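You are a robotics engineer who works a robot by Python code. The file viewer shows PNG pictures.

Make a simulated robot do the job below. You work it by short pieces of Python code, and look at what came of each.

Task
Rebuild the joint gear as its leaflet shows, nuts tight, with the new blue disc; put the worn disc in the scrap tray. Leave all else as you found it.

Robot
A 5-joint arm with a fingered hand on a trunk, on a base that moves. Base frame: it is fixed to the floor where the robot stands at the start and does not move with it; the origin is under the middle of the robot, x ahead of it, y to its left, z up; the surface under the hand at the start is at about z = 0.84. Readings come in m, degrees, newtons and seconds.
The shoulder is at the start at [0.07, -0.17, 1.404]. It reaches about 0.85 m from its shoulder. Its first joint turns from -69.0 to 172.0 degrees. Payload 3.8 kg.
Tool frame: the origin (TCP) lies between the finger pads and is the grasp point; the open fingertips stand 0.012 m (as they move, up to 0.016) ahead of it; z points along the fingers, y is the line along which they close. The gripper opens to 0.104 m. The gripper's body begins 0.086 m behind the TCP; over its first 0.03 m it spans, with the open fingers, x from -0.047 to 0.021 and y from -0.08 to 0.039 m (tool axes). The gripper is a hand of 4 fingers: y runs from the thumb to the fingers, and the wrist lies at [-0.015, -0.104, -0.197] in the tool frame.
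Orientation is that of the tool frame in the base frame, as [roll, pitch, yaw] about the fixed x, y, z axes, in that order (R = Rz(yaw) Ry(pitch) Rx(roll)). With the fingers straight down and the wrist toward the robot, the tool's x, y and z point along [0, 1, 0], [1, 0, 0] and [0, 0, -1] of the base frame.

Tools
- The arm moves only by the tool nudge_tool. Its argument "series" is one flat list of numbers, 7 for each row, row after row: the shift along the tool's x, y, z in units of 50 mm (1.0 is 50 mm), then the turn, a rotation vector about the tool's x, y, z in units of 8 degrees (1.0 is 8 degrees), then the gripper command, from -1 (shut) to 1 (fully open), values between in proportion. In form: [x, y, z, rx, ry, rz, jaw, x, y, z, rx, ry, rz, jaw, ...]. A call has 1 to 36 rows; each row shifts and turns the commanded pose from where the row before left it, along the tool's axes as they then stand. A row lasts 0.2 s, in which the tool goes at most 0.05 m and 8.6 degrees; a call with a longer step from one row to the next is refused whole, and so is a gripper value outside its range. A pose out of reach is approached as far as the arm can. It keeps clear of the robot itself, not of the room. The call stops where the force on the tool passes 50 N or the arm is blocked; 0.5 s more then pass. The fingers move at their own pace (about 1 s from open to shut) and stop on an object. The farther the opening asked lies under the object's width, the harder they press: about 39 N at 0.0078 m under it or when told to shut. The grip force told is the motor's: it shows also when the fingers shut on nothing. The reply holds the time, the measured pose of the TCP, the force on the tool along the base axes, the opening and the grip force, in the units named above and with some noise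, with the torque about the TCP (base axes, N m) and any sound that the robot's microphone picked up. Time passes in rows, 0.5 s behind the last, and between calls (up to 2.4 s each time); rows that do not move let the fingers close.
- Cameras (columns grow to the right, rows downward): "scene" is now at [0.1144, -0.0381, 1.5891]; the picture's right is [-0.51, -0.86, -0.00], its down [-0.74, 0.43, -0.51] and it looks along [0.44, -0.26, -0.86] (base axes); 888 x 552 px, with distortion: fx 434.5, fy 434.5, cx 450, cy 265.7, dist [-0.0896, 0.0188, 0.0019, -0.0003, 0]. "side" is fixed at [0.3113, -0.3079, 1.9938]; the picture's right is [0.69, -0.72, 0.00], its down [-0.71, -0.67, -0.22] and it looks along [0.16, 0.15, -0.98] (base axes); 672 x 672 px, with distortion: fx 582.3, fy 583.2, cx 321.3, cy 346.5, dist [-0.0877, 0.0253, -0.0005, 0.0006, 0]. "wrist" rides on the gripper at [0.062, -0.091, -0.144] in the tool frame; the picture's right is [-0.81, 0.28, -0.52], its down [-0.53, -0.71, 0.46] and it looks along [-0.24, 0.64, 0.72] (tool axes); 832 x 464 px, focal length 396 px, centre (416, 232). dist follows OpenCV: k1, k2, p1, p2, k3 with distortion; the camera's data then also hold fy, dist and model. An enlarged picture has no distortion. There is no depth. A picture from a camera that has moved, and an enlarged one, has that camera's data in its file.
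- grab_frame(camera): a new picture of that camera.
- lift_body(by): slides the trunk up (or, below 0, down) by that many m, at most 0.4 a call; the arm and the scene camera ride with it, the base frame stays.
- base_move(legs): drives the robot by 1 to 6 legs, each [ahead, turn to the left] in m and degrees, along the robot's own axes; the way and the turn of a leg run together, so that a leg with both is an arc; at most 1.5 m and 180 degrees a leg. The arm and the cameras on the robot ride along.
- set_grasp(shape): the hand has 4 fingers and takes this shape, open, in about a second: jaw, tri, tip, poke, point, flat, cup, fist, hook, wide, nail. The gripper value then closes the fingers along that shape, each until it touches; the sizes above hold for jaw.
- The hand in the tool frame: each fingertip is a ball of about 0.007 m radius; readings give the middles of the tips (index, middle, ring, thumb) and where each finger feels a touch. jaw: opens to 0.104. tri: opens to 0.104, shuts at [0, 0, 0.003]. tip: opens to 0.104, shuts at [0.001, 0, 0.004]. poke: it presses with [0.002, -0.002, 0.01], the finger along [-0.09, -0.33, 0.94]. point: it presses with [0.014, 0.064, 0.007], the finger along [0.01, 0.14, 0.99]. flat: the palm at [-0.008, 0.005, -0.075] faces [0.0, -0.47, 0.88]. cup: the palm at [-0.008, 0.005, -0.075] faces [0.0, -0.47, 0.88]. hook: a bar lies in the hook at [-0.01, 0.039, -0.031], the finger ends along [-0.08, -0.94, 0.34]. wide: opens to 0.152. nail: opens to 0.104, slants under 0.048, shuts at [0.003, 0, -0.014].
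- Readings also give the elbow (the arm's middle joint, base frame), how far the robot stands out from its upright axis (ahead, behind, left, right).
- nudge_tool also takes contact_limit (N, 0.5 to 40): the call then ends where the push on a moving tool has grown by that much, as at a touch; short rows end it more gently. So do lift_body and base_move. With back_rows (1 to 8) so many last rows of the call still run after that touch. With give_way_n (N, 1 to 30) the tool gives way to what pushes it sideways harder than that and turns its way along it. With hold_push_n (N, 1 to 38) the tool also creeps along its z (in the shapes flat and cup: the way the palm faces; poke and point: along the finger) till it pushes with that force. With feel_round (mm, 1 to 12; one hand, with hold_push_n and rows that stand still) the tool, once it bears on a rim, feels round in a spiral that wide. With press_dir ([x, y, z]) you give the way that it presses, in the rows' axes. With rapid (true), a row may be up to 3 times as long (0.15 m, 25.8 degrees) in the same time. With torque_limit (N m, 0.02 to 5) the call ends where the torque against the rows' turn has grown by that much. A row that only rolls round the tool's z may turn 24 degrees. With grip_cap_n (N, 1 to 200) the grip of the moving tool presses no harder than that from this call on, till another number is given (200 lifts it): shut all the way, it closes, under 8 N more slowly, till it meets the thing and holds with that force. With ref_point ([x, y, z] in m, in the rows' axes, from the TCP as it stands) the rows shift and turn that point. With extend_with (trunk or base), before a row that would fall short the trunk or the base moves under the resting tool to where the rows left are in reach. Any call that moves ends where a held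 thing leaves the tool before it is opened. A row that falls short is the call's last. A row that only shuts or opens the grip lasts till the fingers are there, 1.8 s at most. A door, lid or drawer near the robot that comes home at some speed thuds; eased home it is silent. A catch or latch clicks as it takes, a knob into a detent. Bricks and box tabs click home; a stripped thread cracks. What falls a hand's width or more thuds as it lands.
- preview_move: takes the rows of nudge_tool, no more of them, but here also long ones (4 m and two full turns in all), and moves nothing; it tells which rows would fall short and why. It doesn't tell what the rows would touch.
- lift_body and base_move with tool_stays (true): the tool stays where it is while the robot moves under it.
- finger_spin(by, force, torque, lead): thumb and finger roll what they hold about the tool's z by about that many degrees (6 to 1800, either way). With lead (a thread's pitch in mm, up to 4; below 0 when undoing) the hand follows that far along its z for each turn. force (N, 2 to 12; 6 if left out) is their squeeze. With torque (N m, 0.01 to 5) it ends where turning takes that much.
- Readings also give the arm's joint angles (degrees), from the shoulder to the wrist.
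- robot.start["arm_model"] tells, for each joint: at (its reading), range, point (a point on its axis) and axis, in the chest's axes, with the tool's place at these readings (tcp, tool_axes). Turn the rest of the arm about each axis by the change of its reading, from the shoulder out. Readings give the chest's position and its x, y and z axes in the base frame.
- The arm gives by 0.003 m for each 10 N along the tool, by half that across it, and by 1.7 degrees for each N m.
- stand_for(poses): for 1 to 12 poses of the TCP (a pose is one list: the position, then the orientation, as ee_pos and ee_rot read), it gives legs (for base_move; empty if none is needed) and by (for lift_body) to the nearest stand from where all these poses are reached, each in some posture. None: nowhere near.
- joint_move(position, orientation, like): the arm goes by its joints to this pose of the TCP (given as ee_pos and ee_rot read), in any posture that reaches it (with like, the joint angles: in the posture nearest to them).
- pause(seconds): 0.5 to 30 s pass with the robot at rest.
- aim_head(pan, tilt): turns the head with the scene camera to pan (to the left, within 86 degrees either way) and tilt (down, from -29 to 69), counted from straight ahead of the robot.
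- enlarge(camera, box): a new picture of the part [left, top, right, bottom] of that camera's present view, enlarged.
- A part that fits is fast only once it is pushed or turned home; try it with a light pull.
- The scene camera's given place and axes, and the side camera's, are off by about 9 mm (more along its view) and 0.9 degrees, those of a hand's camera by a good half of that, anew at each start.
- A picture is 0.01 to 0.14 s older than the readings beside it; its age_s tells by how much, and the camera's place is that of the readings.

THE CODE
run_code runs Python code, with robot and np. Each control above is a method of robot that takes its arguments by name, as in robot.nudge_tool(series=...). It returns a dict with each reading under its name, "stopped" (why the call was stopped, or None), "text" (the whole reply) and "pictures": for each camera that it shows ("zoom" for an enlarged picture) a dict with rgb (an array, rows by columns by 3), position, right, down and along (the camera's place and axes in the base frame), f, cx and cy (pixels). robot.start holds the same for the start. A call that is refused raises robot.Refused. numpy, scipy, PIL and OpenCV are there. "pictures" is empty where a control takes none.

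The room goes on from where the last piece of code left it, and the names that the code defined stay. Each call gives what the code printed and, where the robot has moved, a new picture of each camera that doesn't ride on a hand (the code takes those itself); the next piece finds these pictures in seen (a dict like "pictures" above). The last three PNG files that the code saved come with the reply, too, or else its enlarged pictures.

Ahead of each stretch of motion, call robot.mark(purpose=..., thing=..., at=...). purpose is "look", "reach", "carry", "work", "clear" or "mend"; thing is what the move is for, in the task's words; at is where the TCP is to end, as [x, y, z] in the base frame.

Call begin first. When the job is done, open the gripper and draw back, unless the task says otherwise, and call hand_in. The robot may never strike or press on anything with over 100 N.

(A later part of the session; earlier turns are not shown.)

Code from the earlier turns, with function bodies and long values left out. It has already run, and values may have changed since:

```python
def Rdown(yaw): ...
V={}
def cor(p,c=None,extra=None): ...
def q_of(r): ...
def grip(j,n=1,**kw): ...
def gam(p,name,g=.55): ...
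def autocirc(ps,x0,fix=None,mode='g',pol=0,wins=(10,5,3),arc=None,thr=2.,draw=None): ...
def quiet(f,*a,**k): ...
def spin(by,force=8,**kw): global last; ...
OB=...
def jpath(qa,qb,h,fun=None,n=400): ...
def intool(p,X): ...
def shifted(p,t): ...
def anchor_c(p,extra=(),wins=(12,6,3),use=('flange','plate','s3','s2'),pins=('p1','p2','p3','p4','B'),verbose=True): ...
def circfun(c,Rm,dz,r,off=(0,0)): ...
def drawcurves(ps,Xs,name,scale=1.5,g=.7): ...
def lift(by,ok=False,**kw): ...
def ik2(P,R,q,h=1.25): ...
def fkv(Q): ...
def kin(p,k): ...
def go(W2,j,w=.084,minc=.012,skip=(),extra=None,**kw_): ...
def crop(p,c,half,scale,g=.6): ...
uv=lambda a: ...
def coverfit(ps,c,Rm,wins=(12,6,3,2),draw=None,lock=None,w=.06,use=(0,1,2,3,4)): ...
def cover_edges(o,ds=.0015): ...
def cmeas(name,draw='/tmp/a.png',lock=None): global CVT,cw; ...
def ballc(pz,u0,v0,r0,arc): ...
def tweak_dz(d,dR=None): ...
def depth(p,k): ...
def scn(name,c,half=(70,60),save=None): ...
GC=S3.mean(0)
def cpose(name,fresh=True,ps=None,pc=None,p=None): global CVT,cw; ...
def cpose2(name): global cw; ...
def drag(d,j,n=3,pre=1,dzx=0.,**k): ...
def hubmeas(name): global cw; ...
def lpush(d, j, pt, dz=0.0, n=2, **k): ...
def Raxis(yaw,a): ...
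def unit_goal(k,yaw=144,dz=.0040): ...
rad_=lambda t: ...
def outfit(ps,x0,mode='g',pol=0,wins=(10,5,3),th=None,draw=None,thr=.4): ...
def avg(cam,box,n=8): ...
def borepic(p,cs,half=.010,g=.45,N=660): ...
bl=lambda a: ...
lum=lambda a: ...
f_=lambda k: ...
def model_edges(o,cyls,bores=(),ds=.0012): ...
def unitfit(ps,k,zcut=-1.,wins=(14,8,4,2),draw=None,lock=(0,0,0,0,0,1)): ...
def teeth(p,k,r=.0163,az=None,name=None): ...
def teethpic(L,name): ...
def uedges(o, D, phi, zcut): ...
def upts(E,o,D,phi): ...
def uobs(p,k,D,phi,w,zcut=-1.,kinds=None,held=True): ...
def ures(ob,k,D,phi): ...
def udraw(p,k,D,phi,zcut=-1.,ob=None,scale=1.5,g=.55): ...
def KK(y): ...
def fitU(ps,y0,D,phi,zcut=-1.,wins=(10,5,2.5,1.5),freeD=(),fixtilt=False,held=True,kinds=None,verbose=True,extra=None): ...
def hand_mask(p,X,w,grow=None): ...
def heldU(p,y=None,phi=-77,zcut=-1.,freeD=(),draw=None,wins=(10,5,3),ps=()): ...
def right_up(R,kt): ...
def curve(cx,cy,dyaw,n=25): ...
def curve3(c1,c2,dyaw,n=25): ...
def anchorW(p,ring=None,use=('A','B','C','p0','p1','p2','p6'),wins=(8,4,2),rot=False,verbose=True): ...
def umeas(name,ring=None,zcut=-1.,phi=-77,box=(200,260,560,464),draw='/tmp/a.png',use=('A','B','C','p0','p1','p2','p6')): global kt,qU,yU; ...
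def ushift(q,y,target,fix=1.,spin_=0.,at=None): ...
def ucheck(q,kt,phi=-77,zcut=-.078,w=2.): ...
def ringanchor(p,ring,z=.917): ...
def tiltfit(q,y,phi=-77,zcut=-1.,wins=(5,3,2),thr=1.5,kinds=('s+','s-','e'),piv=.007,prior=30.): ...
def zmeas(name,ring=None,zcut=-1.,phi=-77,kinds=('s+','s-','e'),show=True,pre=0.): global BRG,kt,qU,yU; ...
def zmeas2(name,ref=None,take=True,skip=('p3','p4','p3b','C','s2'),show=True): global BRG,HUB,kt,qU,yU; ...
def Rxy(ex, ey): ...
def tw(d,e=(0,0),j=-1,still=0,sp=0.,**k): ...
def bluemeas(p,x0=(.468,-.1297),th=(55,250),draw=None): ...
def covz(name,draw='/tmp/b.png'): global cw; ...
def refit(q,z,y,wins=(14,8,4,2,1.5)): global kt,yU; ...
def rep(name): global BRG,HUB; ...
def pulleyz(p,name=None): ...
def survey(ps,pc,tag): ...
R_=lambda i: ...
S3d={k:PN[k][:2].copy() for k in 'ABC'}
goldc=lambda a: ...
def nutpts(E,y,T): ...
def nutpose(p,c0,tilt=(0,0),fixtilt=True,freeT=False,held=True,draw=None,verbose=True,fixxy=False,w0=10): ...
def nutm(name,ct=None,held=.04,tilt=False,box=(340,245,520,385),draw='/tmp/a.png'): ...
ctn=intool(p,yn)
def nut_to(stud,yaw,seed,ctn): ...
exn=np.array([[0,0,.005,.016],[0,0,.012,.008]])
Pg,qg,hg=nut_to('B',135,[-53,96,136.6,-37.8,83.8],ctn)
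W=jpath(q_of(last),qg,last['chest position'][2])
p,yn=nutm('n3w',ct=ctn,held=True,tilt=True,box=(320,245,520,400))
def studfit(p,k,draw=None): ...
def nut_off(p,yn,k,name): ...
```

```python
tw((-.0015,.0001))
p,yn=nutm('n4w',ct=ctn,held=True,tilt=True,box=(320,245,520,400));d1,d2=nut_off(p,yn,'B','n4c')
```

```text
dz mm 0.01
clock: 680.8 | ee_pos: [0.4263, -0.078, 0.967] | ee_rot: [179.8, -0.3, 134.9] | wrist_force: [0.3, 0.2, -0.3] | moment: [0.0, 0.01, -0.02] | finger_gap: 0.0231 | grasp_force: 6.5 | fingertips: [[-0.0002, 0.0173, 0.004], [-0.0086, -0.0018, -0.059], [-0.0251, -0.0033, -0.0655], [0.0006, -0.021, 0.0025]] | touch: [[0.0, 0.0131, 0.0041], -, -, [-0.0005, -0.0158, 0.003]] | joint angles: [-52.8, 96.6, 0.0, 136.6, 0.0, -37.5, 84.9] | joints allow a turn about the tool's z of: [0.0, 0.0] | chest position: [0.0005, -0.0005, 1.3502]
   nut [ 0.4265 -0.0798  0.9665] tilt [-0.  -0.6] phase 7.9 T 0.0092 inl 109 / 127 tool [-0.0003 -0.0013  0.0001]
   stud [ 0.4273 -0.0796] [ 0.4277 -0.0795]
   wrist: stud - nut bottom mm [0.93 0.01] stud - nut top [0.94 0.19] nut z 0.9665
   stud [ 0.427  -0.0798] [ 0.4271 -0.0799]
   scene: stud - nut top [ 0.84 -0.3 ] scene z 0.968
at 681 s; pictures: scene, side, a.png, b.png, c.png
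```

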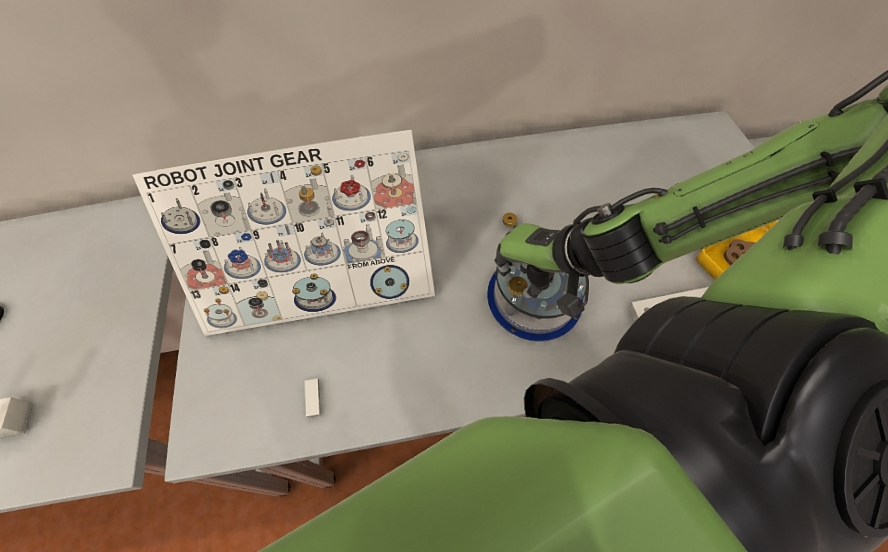

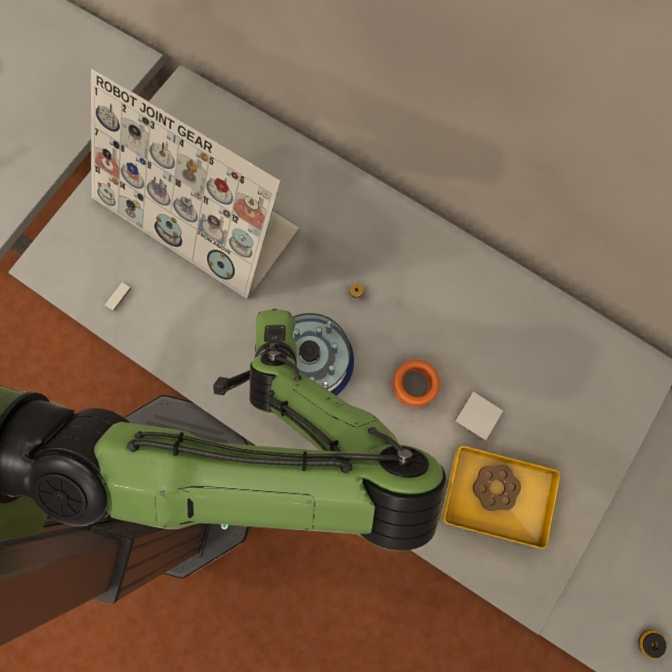

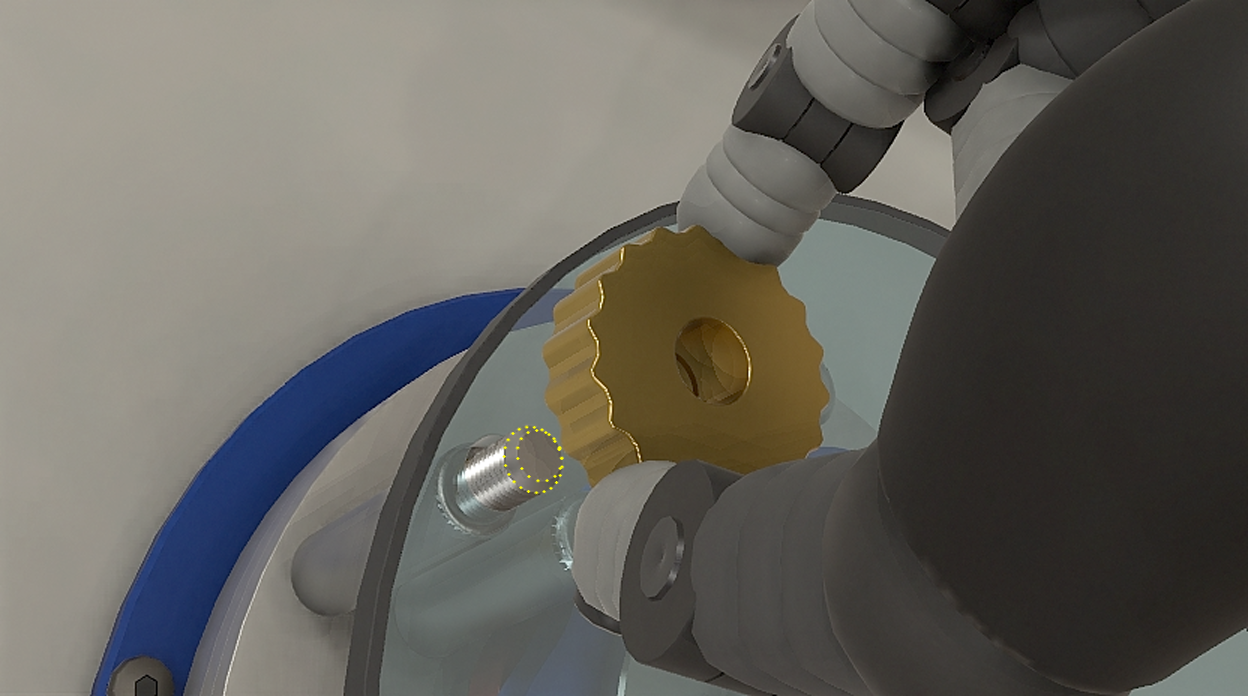

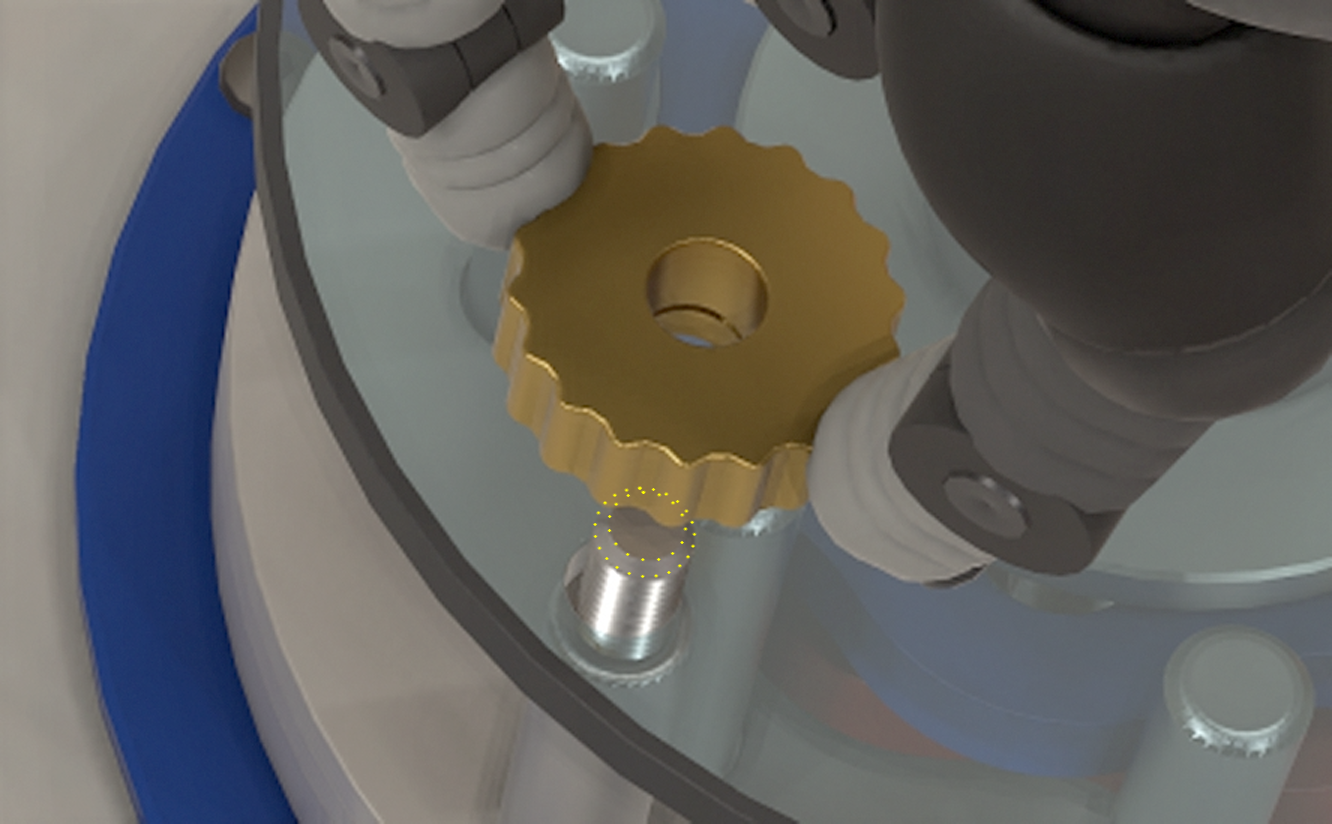

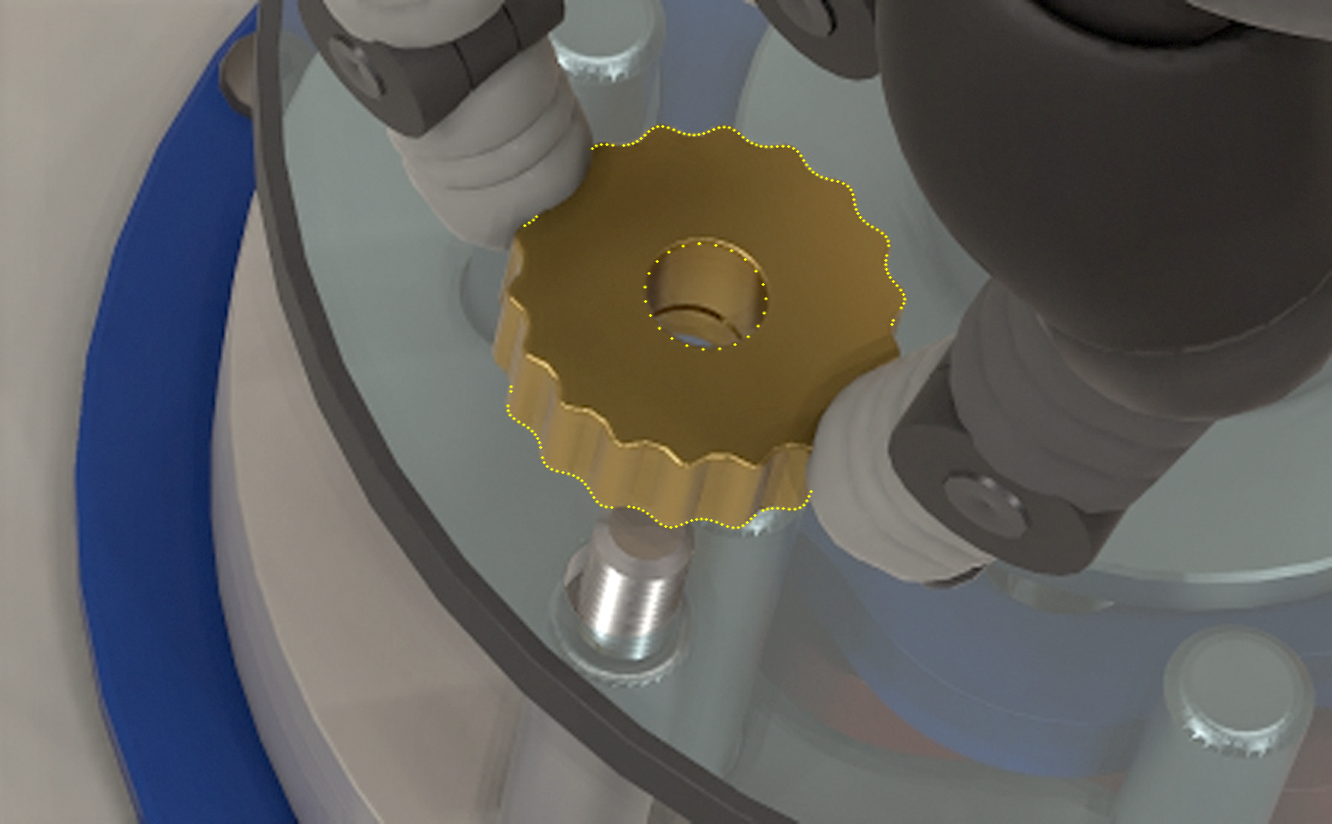

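```python
tw((.0007,0))
lift(-.020)
lift(-.012,ok=True,contact_limit=2)
def nutz(name,k,show=True):
    # height of a nut that is on its stud: scene camera ray through its centre, tied to the flange screws
    pa=scn(name+'a',[*GC,.9],(75,62));qa=anchor_c(pa,use=('flange','s3','s2'),verbose=False);t=np.array(qa['position'])-pa['position']
    pc=shifted(scn(name,[*S3d[k],.935],(26,20)),t);y=nutpose(pc,np.r_[S3d[k],.939],w0=40,verbose=False);y=nutpose(pc,y[:3],draw='/tmp/b.png' if show else None,verbose=False)
    o=np.array(cor(pc)['position']);v=y[:3]-o;s=((S3d[k]-o[:2])@v[:2])/(v[:2]@v[:2]);X=o+v*s;print('   scene: nut top z',X[2].round(4),'aside mm',((X[:2]-S3d[k])*1000).round(2),'phase',round(np.degrees(y[5])%20,1));return X[2]
p,yn=nutm('n5w',ct=ctn,held=True,tilt=True);nutz('n5c','B')
qa=anchor_c(V['c0_gear'],use=('flange','s3','s2'),verbose=False)
for k in 'ABC':
    y=nutpose(qa,np.r_[S3d[k],.935],verbose=False);o=np.array(cor(qa)['position']);v=y[:3]-o;s=((S3d[k]-o[:2])@v[:2])/(v[:2]@v[:2]);X=o+v*s;print('start',k,X[2].round(4),((X[:2]-S3d[k])*1000).round(2),round(np.degrees(y[5])%20,1))
```

```text
dz mm 0.04
clock: 681.1 | ee_pos: [0.4266, -0.0772, 0.9677] | ee_rot: [179.9, -0.3, 134.9] | wrist_force: [-0.4, -0.2, -1.3] | moment: [0.01, 0.02, 0.01] | finger_gap: 0.0231 | grasp_force: 6.0 | fingertips: [[-0.0002, 0.0173, 0.004], [-0.0086, -0.0018, -0.059], [-0.0251, -0.0033, -0.0655], [0.0006, -0.021, 0.0025]] | touch: [[-0.0004, 0.013, 0.0039], -, -, [-0.001, -0.0155, 0.003]] | joint angles: [-52.8, 96.7, 0.0, 136.3, 0.0, -37.1, 85.0] | joints allow a turn about the tool's z of: [0.0, 0.0] | chest position: [0.0004, -0.0006, 1.3502]
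clock: 682.1 | ee_pos: [0.4268, -0.0778, 0.9467] | ee_rot: [179.8, -0.3, 134.9] | wrist_force: [-0.6, -0.4, -0.5] | moment: [-0.02, -0.02, 0.01] | finger_gap: 0.0231 | grasp_force: 6.0 | fingertips: [[-0.0002, 0.0173, 0.004], [-0.0086, -0.0018, -0.059], [-0.0251, -0.0033, -0.0655], [0.0006, -0.021, 0.0025]] | touch: [[0.0004, 0.0124, 0.0038], -, -, [-0.0013, -0.016, 0.0035]] | joint angles: [-52.7, 96.9, 0.0, 136.4, 0.0, -37.1, 85.2] | chest position: [-0.0006, -0.0003, 1.3302]
clock: 683.4 | ee_pos: [0.4276, -0.078, 0.9417] | ee_rot: [179.9, -0.4, 134.9] | wrist_force: [-1.1, 0.6, -0.9] | moment: [0.0, 0.03, -0.01] | finger_gap: 0.0224 | grasp_force: 6.1 | fingertips: [[-0.0003, 0.0186, 0.0048], [-0.0086, -0.0018, -0.059], [-0.0251, -0.0033, -0.0655], [0.0006, -0.021, 0.0025]] | touch: [[-0.0001, 0.0141, 0.0037], -, -, [-0.0003, -0.0157, 0.0029]] | joint angles: [-52.8, 96.5, 0.0, 136.3, 0.0, -37.1, 84.8] | chest position: [0.0006, 0.0009, 1.3222] | stopped: the force on the tool changed by as much as was asked; the commanded pose is now the measured one
   nut [ 0.4258 -0.0786  0.9378] tilt [-0.6  2.2] phase 6.7 T 0.0092 inl 96 / 116 tool [ 0.0007 -0.0012  0.0003]
   scene: nut top z 0.9381 aside mm [-0.11 -0.34] phase 8.0
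start A 0.9332 [-0.06 -0.3 ] 2.5
start B 0.9339 [-0.08 -0.48] 2.8
start C 0.9336 [-0.1  -0.21] 2.2
at 683 s; pictures: scene, side, a.png, b.png
```

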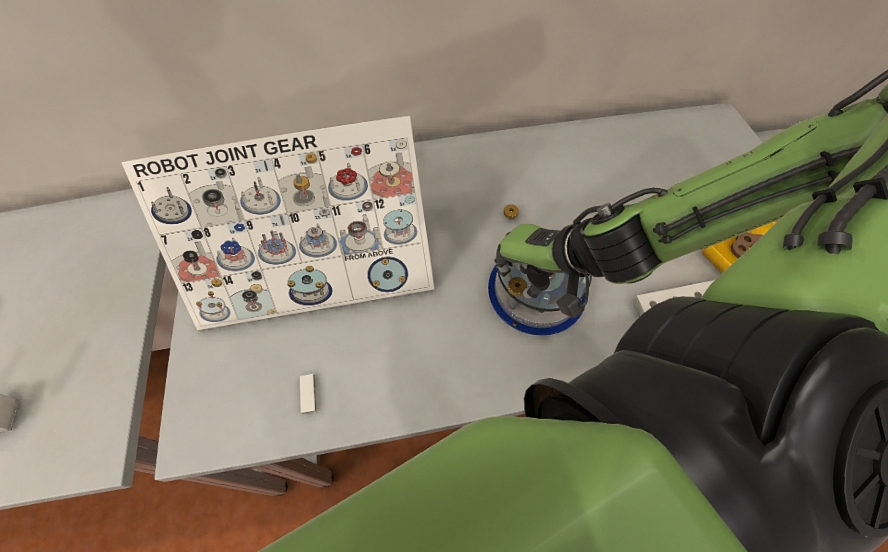

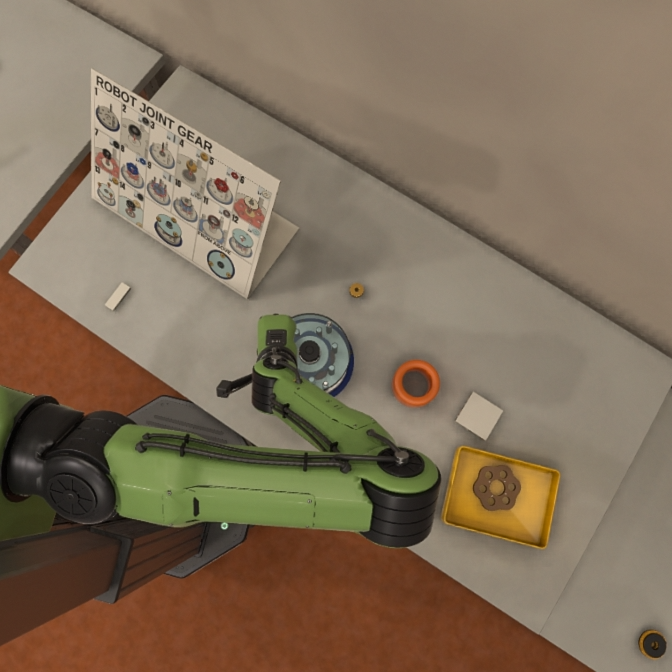

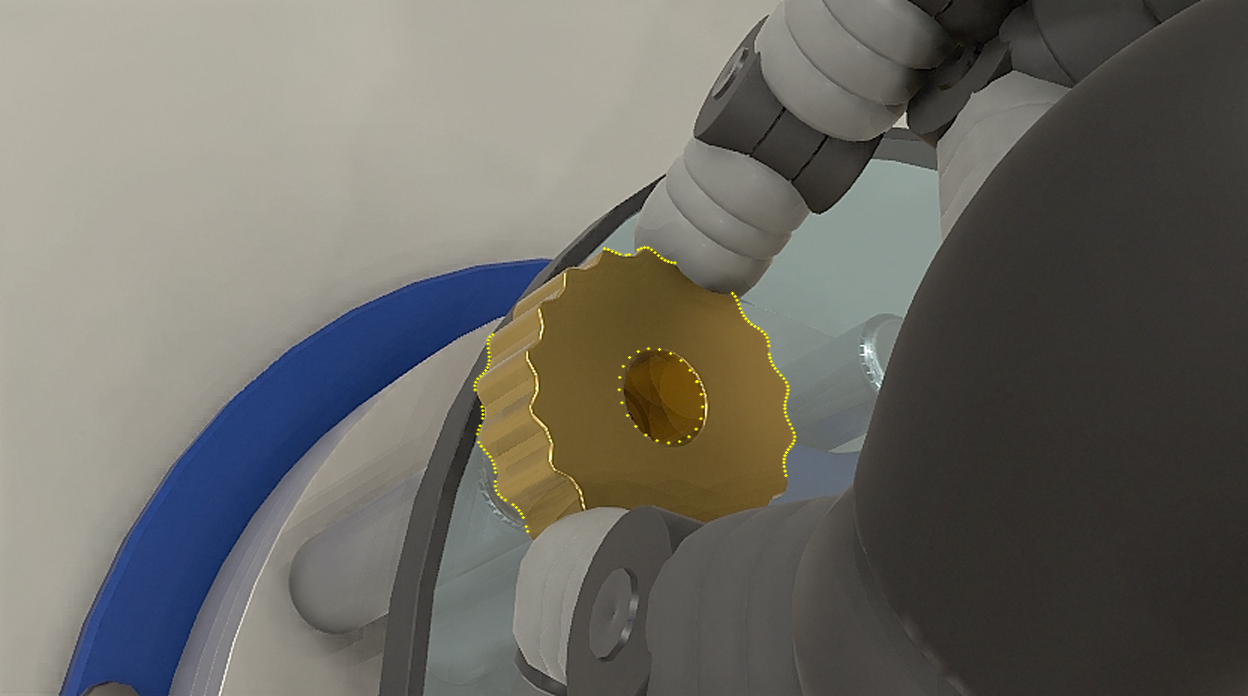

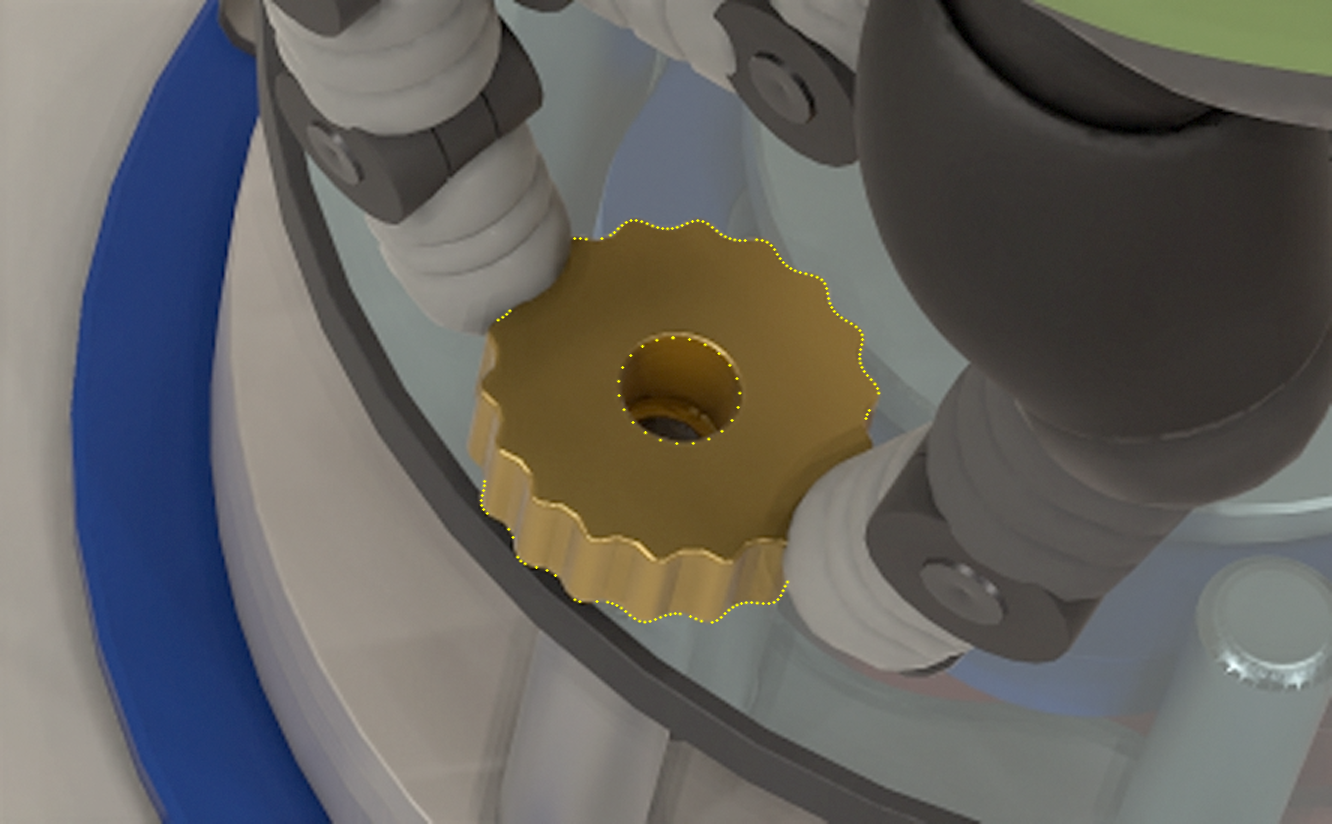

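```python
robot.mark(purpose='work',thing='thumb nut',at=[*map(float,S3d['B']),.935])
r=spin(380,force=6);print(r['text'])
p,yn=nutm('n6w',ct=ctn+[0,0,.0015],held=.034);nutz('n6c','B')
```

```text
{'clock': 703.9, 'ee_pos': [0.4277, -0.0783, 0.9419], 'mean force': None, 'moment': [0.01, 0.05, 0.04], 'finger_gap': 0.0309, 'fingers rolled': 378.0, 'strokes': 10, 'stopped': None} []
clock: 703.9
ee_pos: [0.4277, -0.0783, 0.9419]
ee_rot: [179.9, -0.3, 134.9]
wrist_force: [-0.8, -0.5, -0.1]
moment: [0.01, 0.05, 0.04]
finger_gap: 0.0309
grasp_force: 0.0
shape: tip
fingertips: [[0.0071, 0.0207, 0.0036], [-0.0073, -0.0034, -0.0517], [-0.0255, -0.0065, -0.0597], [-0.0055, -0.0253, 0.0028]]
joint angles: [-52.8, 96.4, 0.0, 136.3, 0.0, -37.1, 84.8]
elbow: [0.3566, -0.3809, 1.3243]
trunk travel left (down, up): [-0.776, 0.164]
robot x, y, heading: [0.0024, -0.0017, 30.2]
stands out: [0.377, 0.272, 0.309, 0.579]
chest position: [0.0002, 0.0001, 1.3228]
chest axes: [[0.8661, 0.4999, 0.0], [-0.4999, 0.8661, 0.0003], [0.0001, -0.0003, 1.0]]
head pan, tilt: [-30.4, 59.1]
fingers rolled: 378.0
strokes: 10
   nut [ 0.4256 -0.0791  0.9365] tilt [-0.  0.] phase 17.0 T 0.0092 inl 120 / 149 tool [ 0.0007 -0.0015  0.0017]
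   scene: nut top z 0.9374 aside mm [-0.17 -0.51] phase 17.1
at 704 s; pictures: scene, side, a.png, b.png
```

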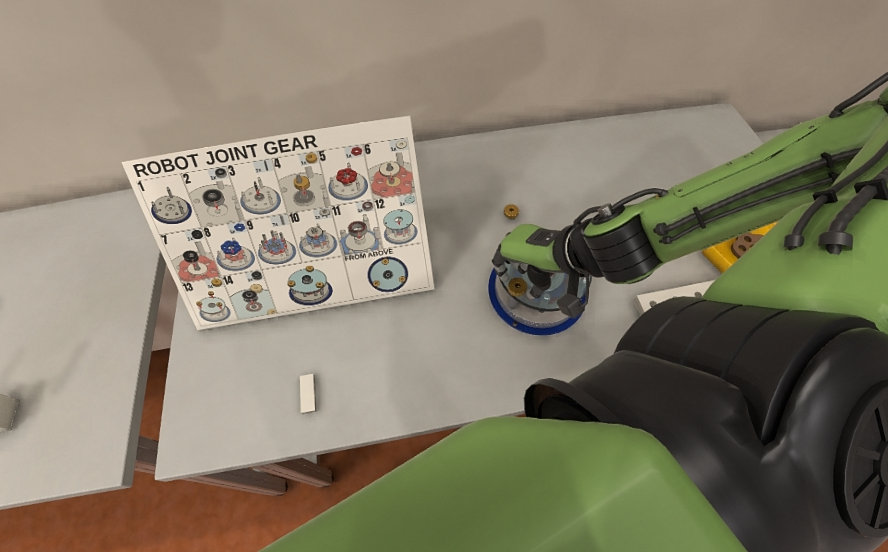

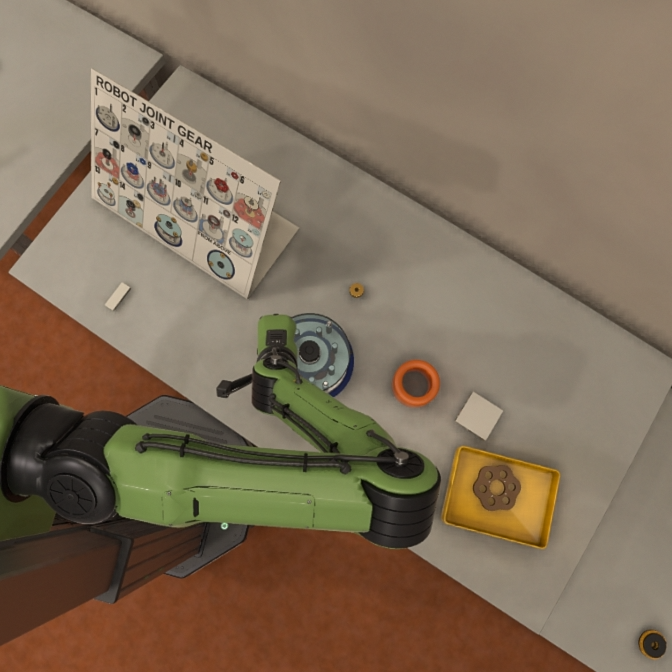

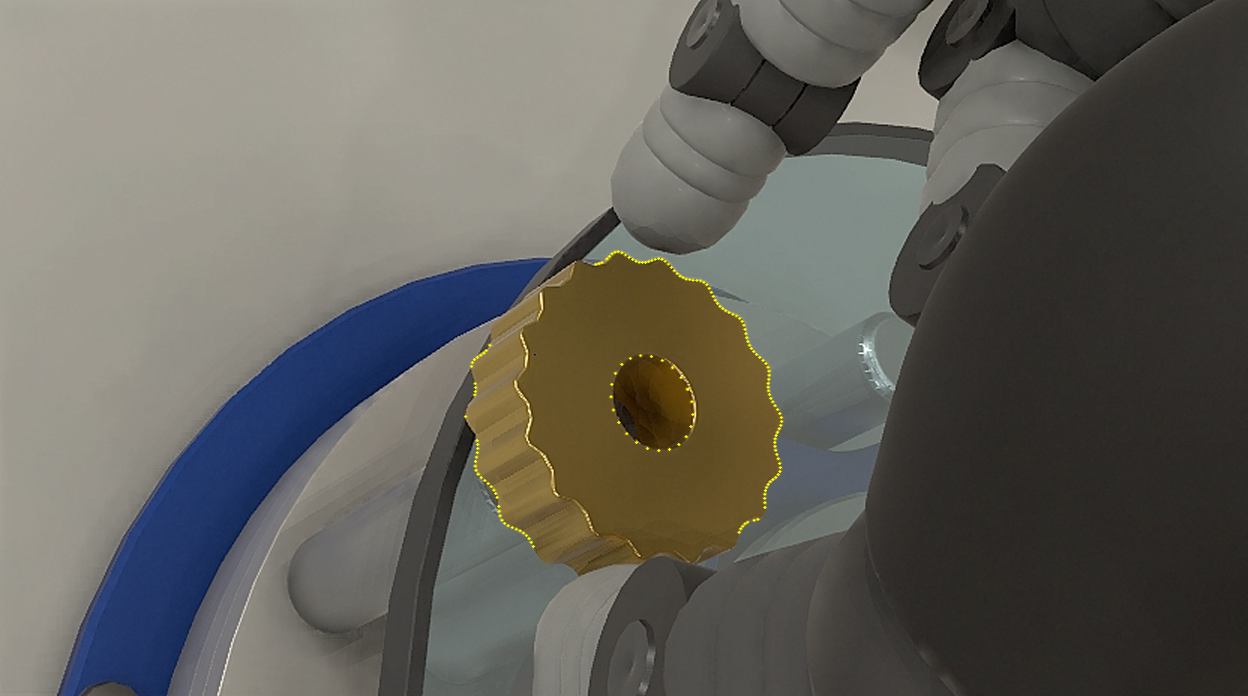

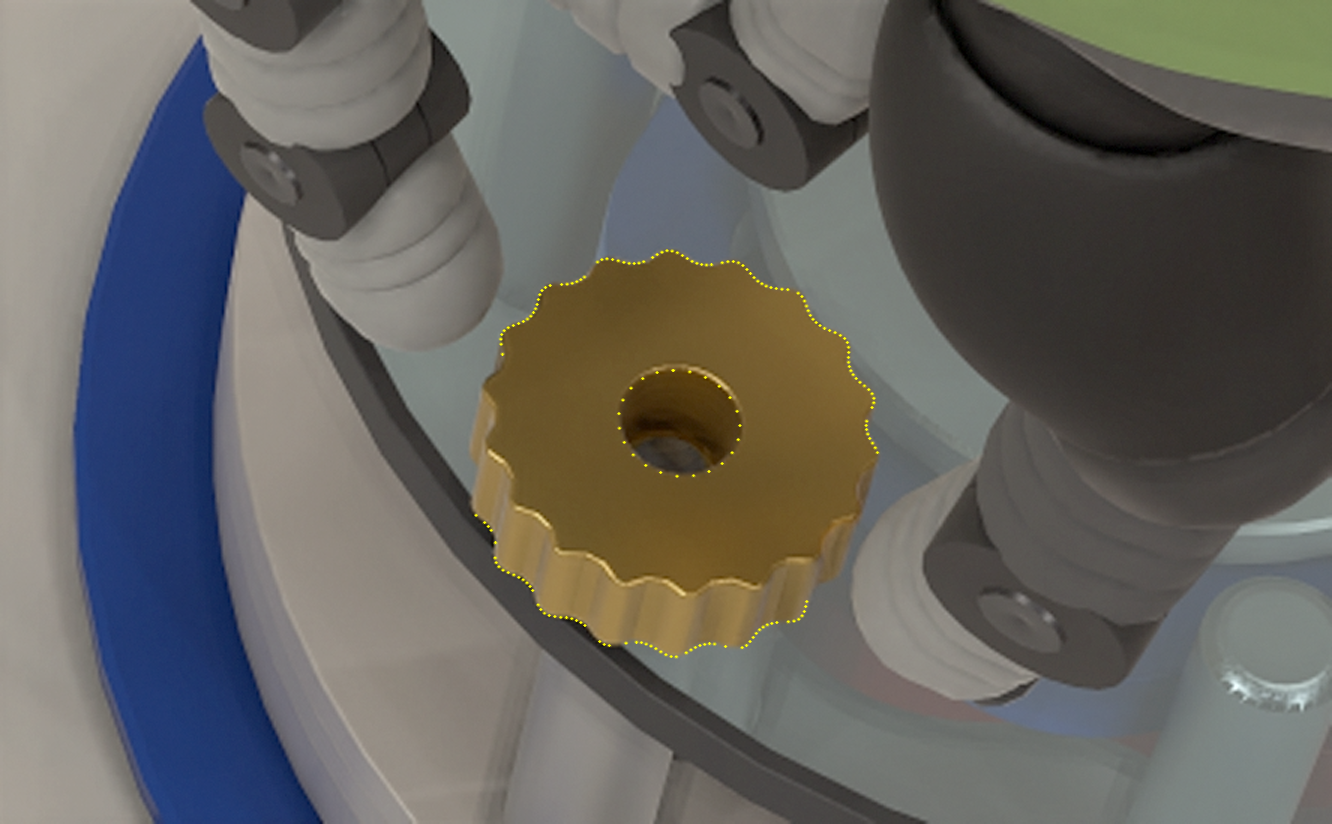

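```python
lift(-.0038)
r=spin(1000,force=8)
p,yn=nutm('n7w',ct=ctn+[0,0,-.0005],held=.034);nutz('n7c','B')
```

```text
clock: 704.7 | ee_pos: [0.4269, -0.0779, 0.9352] | ee_rot: [179.8, -0.2, 134.9] | wrist_force: [0.0, 0.1, 0.3] | moment: [0.0, 0.03, 0.0] | finger_gap: 0.0321 | grasp_force: 0.2 | fingertips: [[0.0007, 0.0234, 0.004], [-0.0095, -0.0049, -0.0464], [-0.0251, -0.0075, -0.0551], [-0.0001, -0.025, 0.0033]] | joint angles: [-52.8, 96.6, 0.0, 136.3, 0.0, -37.1, 84.9] | chest position: [-0.0005, -0.0009, 1.3191]
{'clock': 731.4, 'ee_pos': [0.4269, -0.0782, 0.9352], 'mean force': [-0.57, -0.73, 0.01], 'moment': [0.01, 0.03, -0.03], 'finger_gap': 0.0302, 'fingers rolled': 475.0, 'strokes': 12, 'stopped': None} []
   nut [ 0.4259 -0.0795  0.9347] tilt [-0.  0.] phase 17.0 T 0.0092 inl 125 / 145 tool [ 0.0006 -0.0015  0.    ]
   scene: nut top z 0.9351 aside mm [-0.16 -0.49] phase 17.0
at 731 s; pictures: scene, side, a.png, b.png
```

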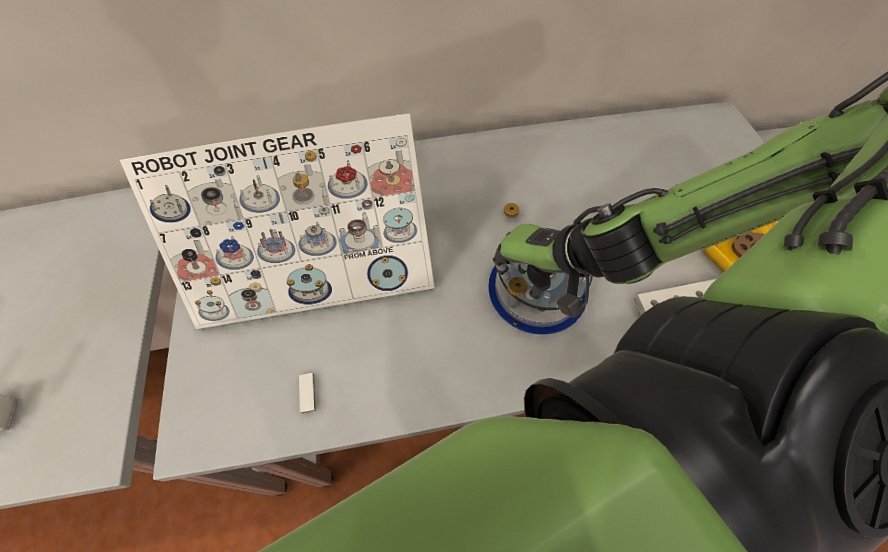

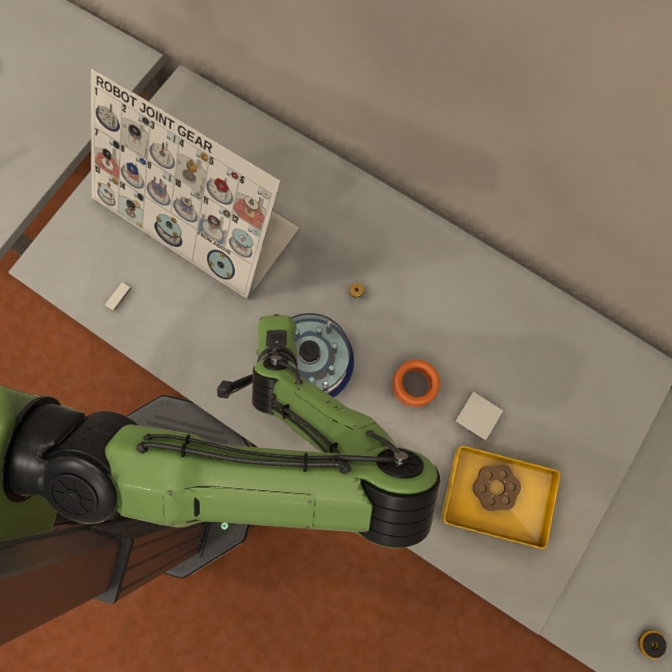

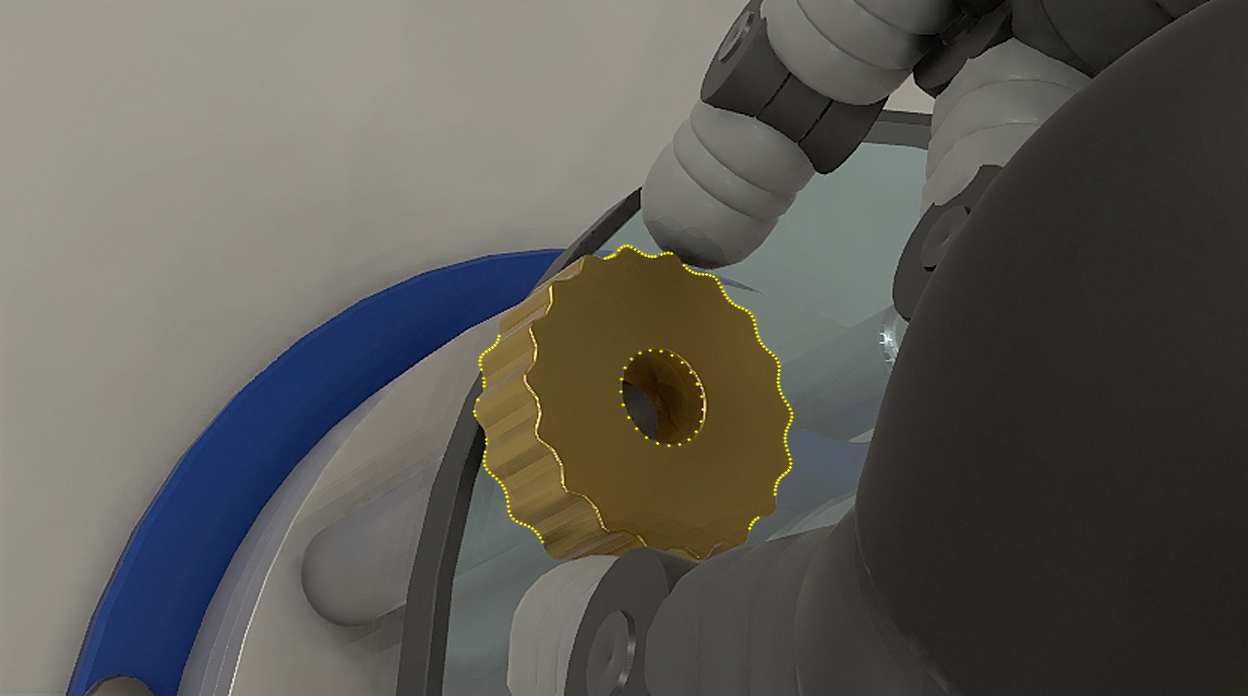

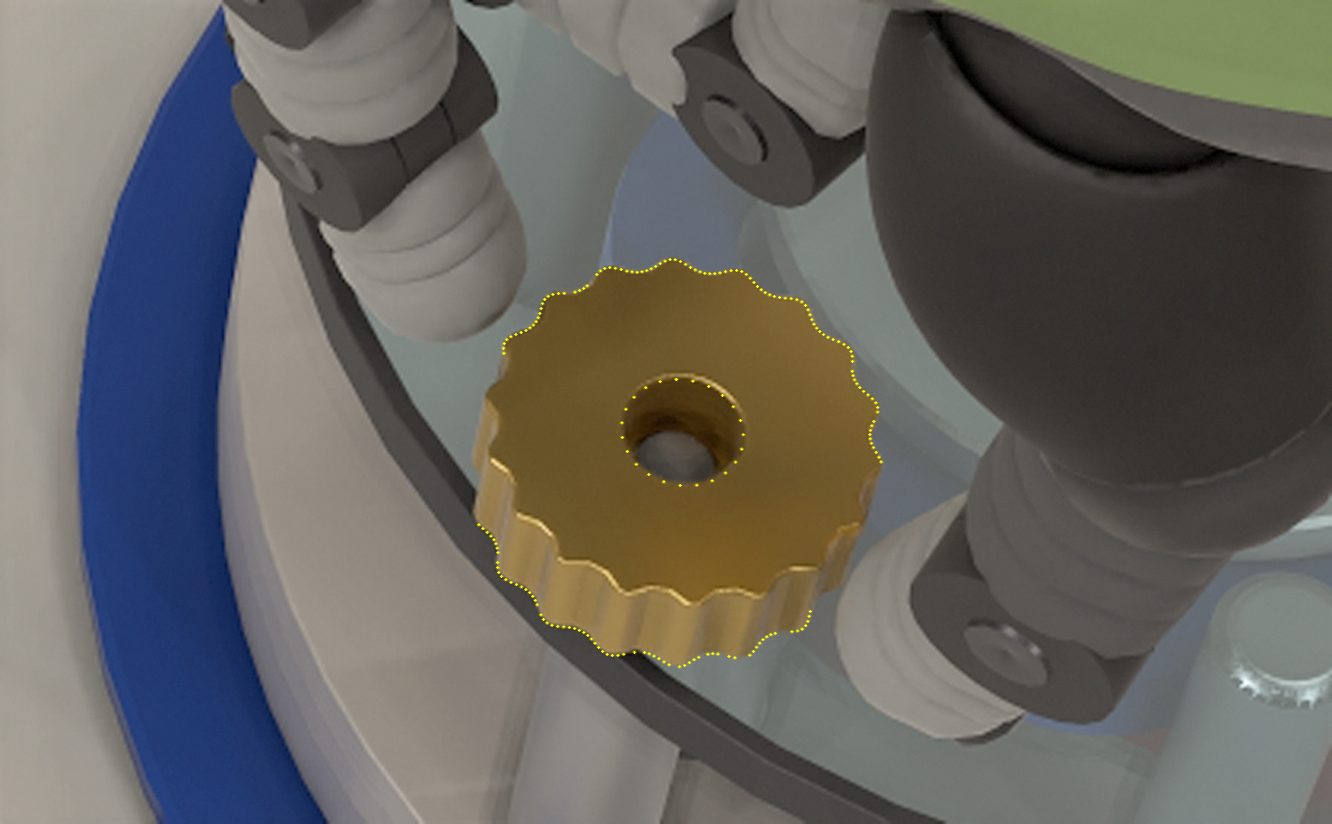

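```python
r=spin(500,force=10,torque=.2);print(r['text'])
p,yn=nutm('n8w',ct=ctn+[0,0,.001],held=.034);nutz('n8c','B')
```

```text
{'clock': 775.3, 'ee_pos': [0.4171, -0.0696, 0.93], 'mean force': None, 'moment': [-0.03, 0.06, -0.01], 'finger_gap': 0.0453, 'fingers rolled': 281.0, 'strokes': 7, 'stopped': 'it turns too hard, or the strokes slip, at about 0.07 N m'} []
clock: 775.3
ee_pos: [0.4171, -0.0696, 0.93]
ee_rot: [-180.0, -0.6, 149.9]
wrist_force: [0.1, -0.8, 1.5]
moment: [-0.03, 0.06, -0.01]
finger_gap: 0.0453
grasp_force: 0.0
shape: tip
fingertips: [[0.0003, 0.0305, 0.0039], [-0.0074, -0.0045, -0.0476], [-0.025, -0.007, -0.0548], [-0.0001, -0.0319, 0.0023]]
touch: [-, -, -, [0.0018, -0.0349, 0.0123]]
joint angles: [-54.0, 99.5, 0.0, 132.5, 0.0, -24.4, 75.8]
elbow: [0.367, -0.3665, 1.327]
trunk travel left (down, up): [-0.772, 0.168]
robot x, y, heading: [0.0026, -0.0016, 30.3]
stands out: [0.379, 0.272, 0.309, 0.578]
chest position: [0.0001, -0.0009, 1.3189]
chest axes: [[0.8651, 0.5015, 0.0003], [-0.5015, 0.8651, 0.0002], [-0.0002, -0.0003, 1.0]]
head pan, tilt: [-30.4, 59.1]
fingers rolled: 281.0
strokes: 7
stopped: it turns too hard, or the strokes slip, at about 0.07 N m
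   nut [ 0.4148 -0.0787  0.933 ] tilt [-0. -0.] phase 13.0 T 0.0092 inl 11 / 14 tool [-0.0009 -0.0076 -0.0049]
   scene: nut top z 0.9333 aside mm [-0.13 -0.38] phase 0.6
at 775 s; pictures: scene, side, a.png, b.png
```

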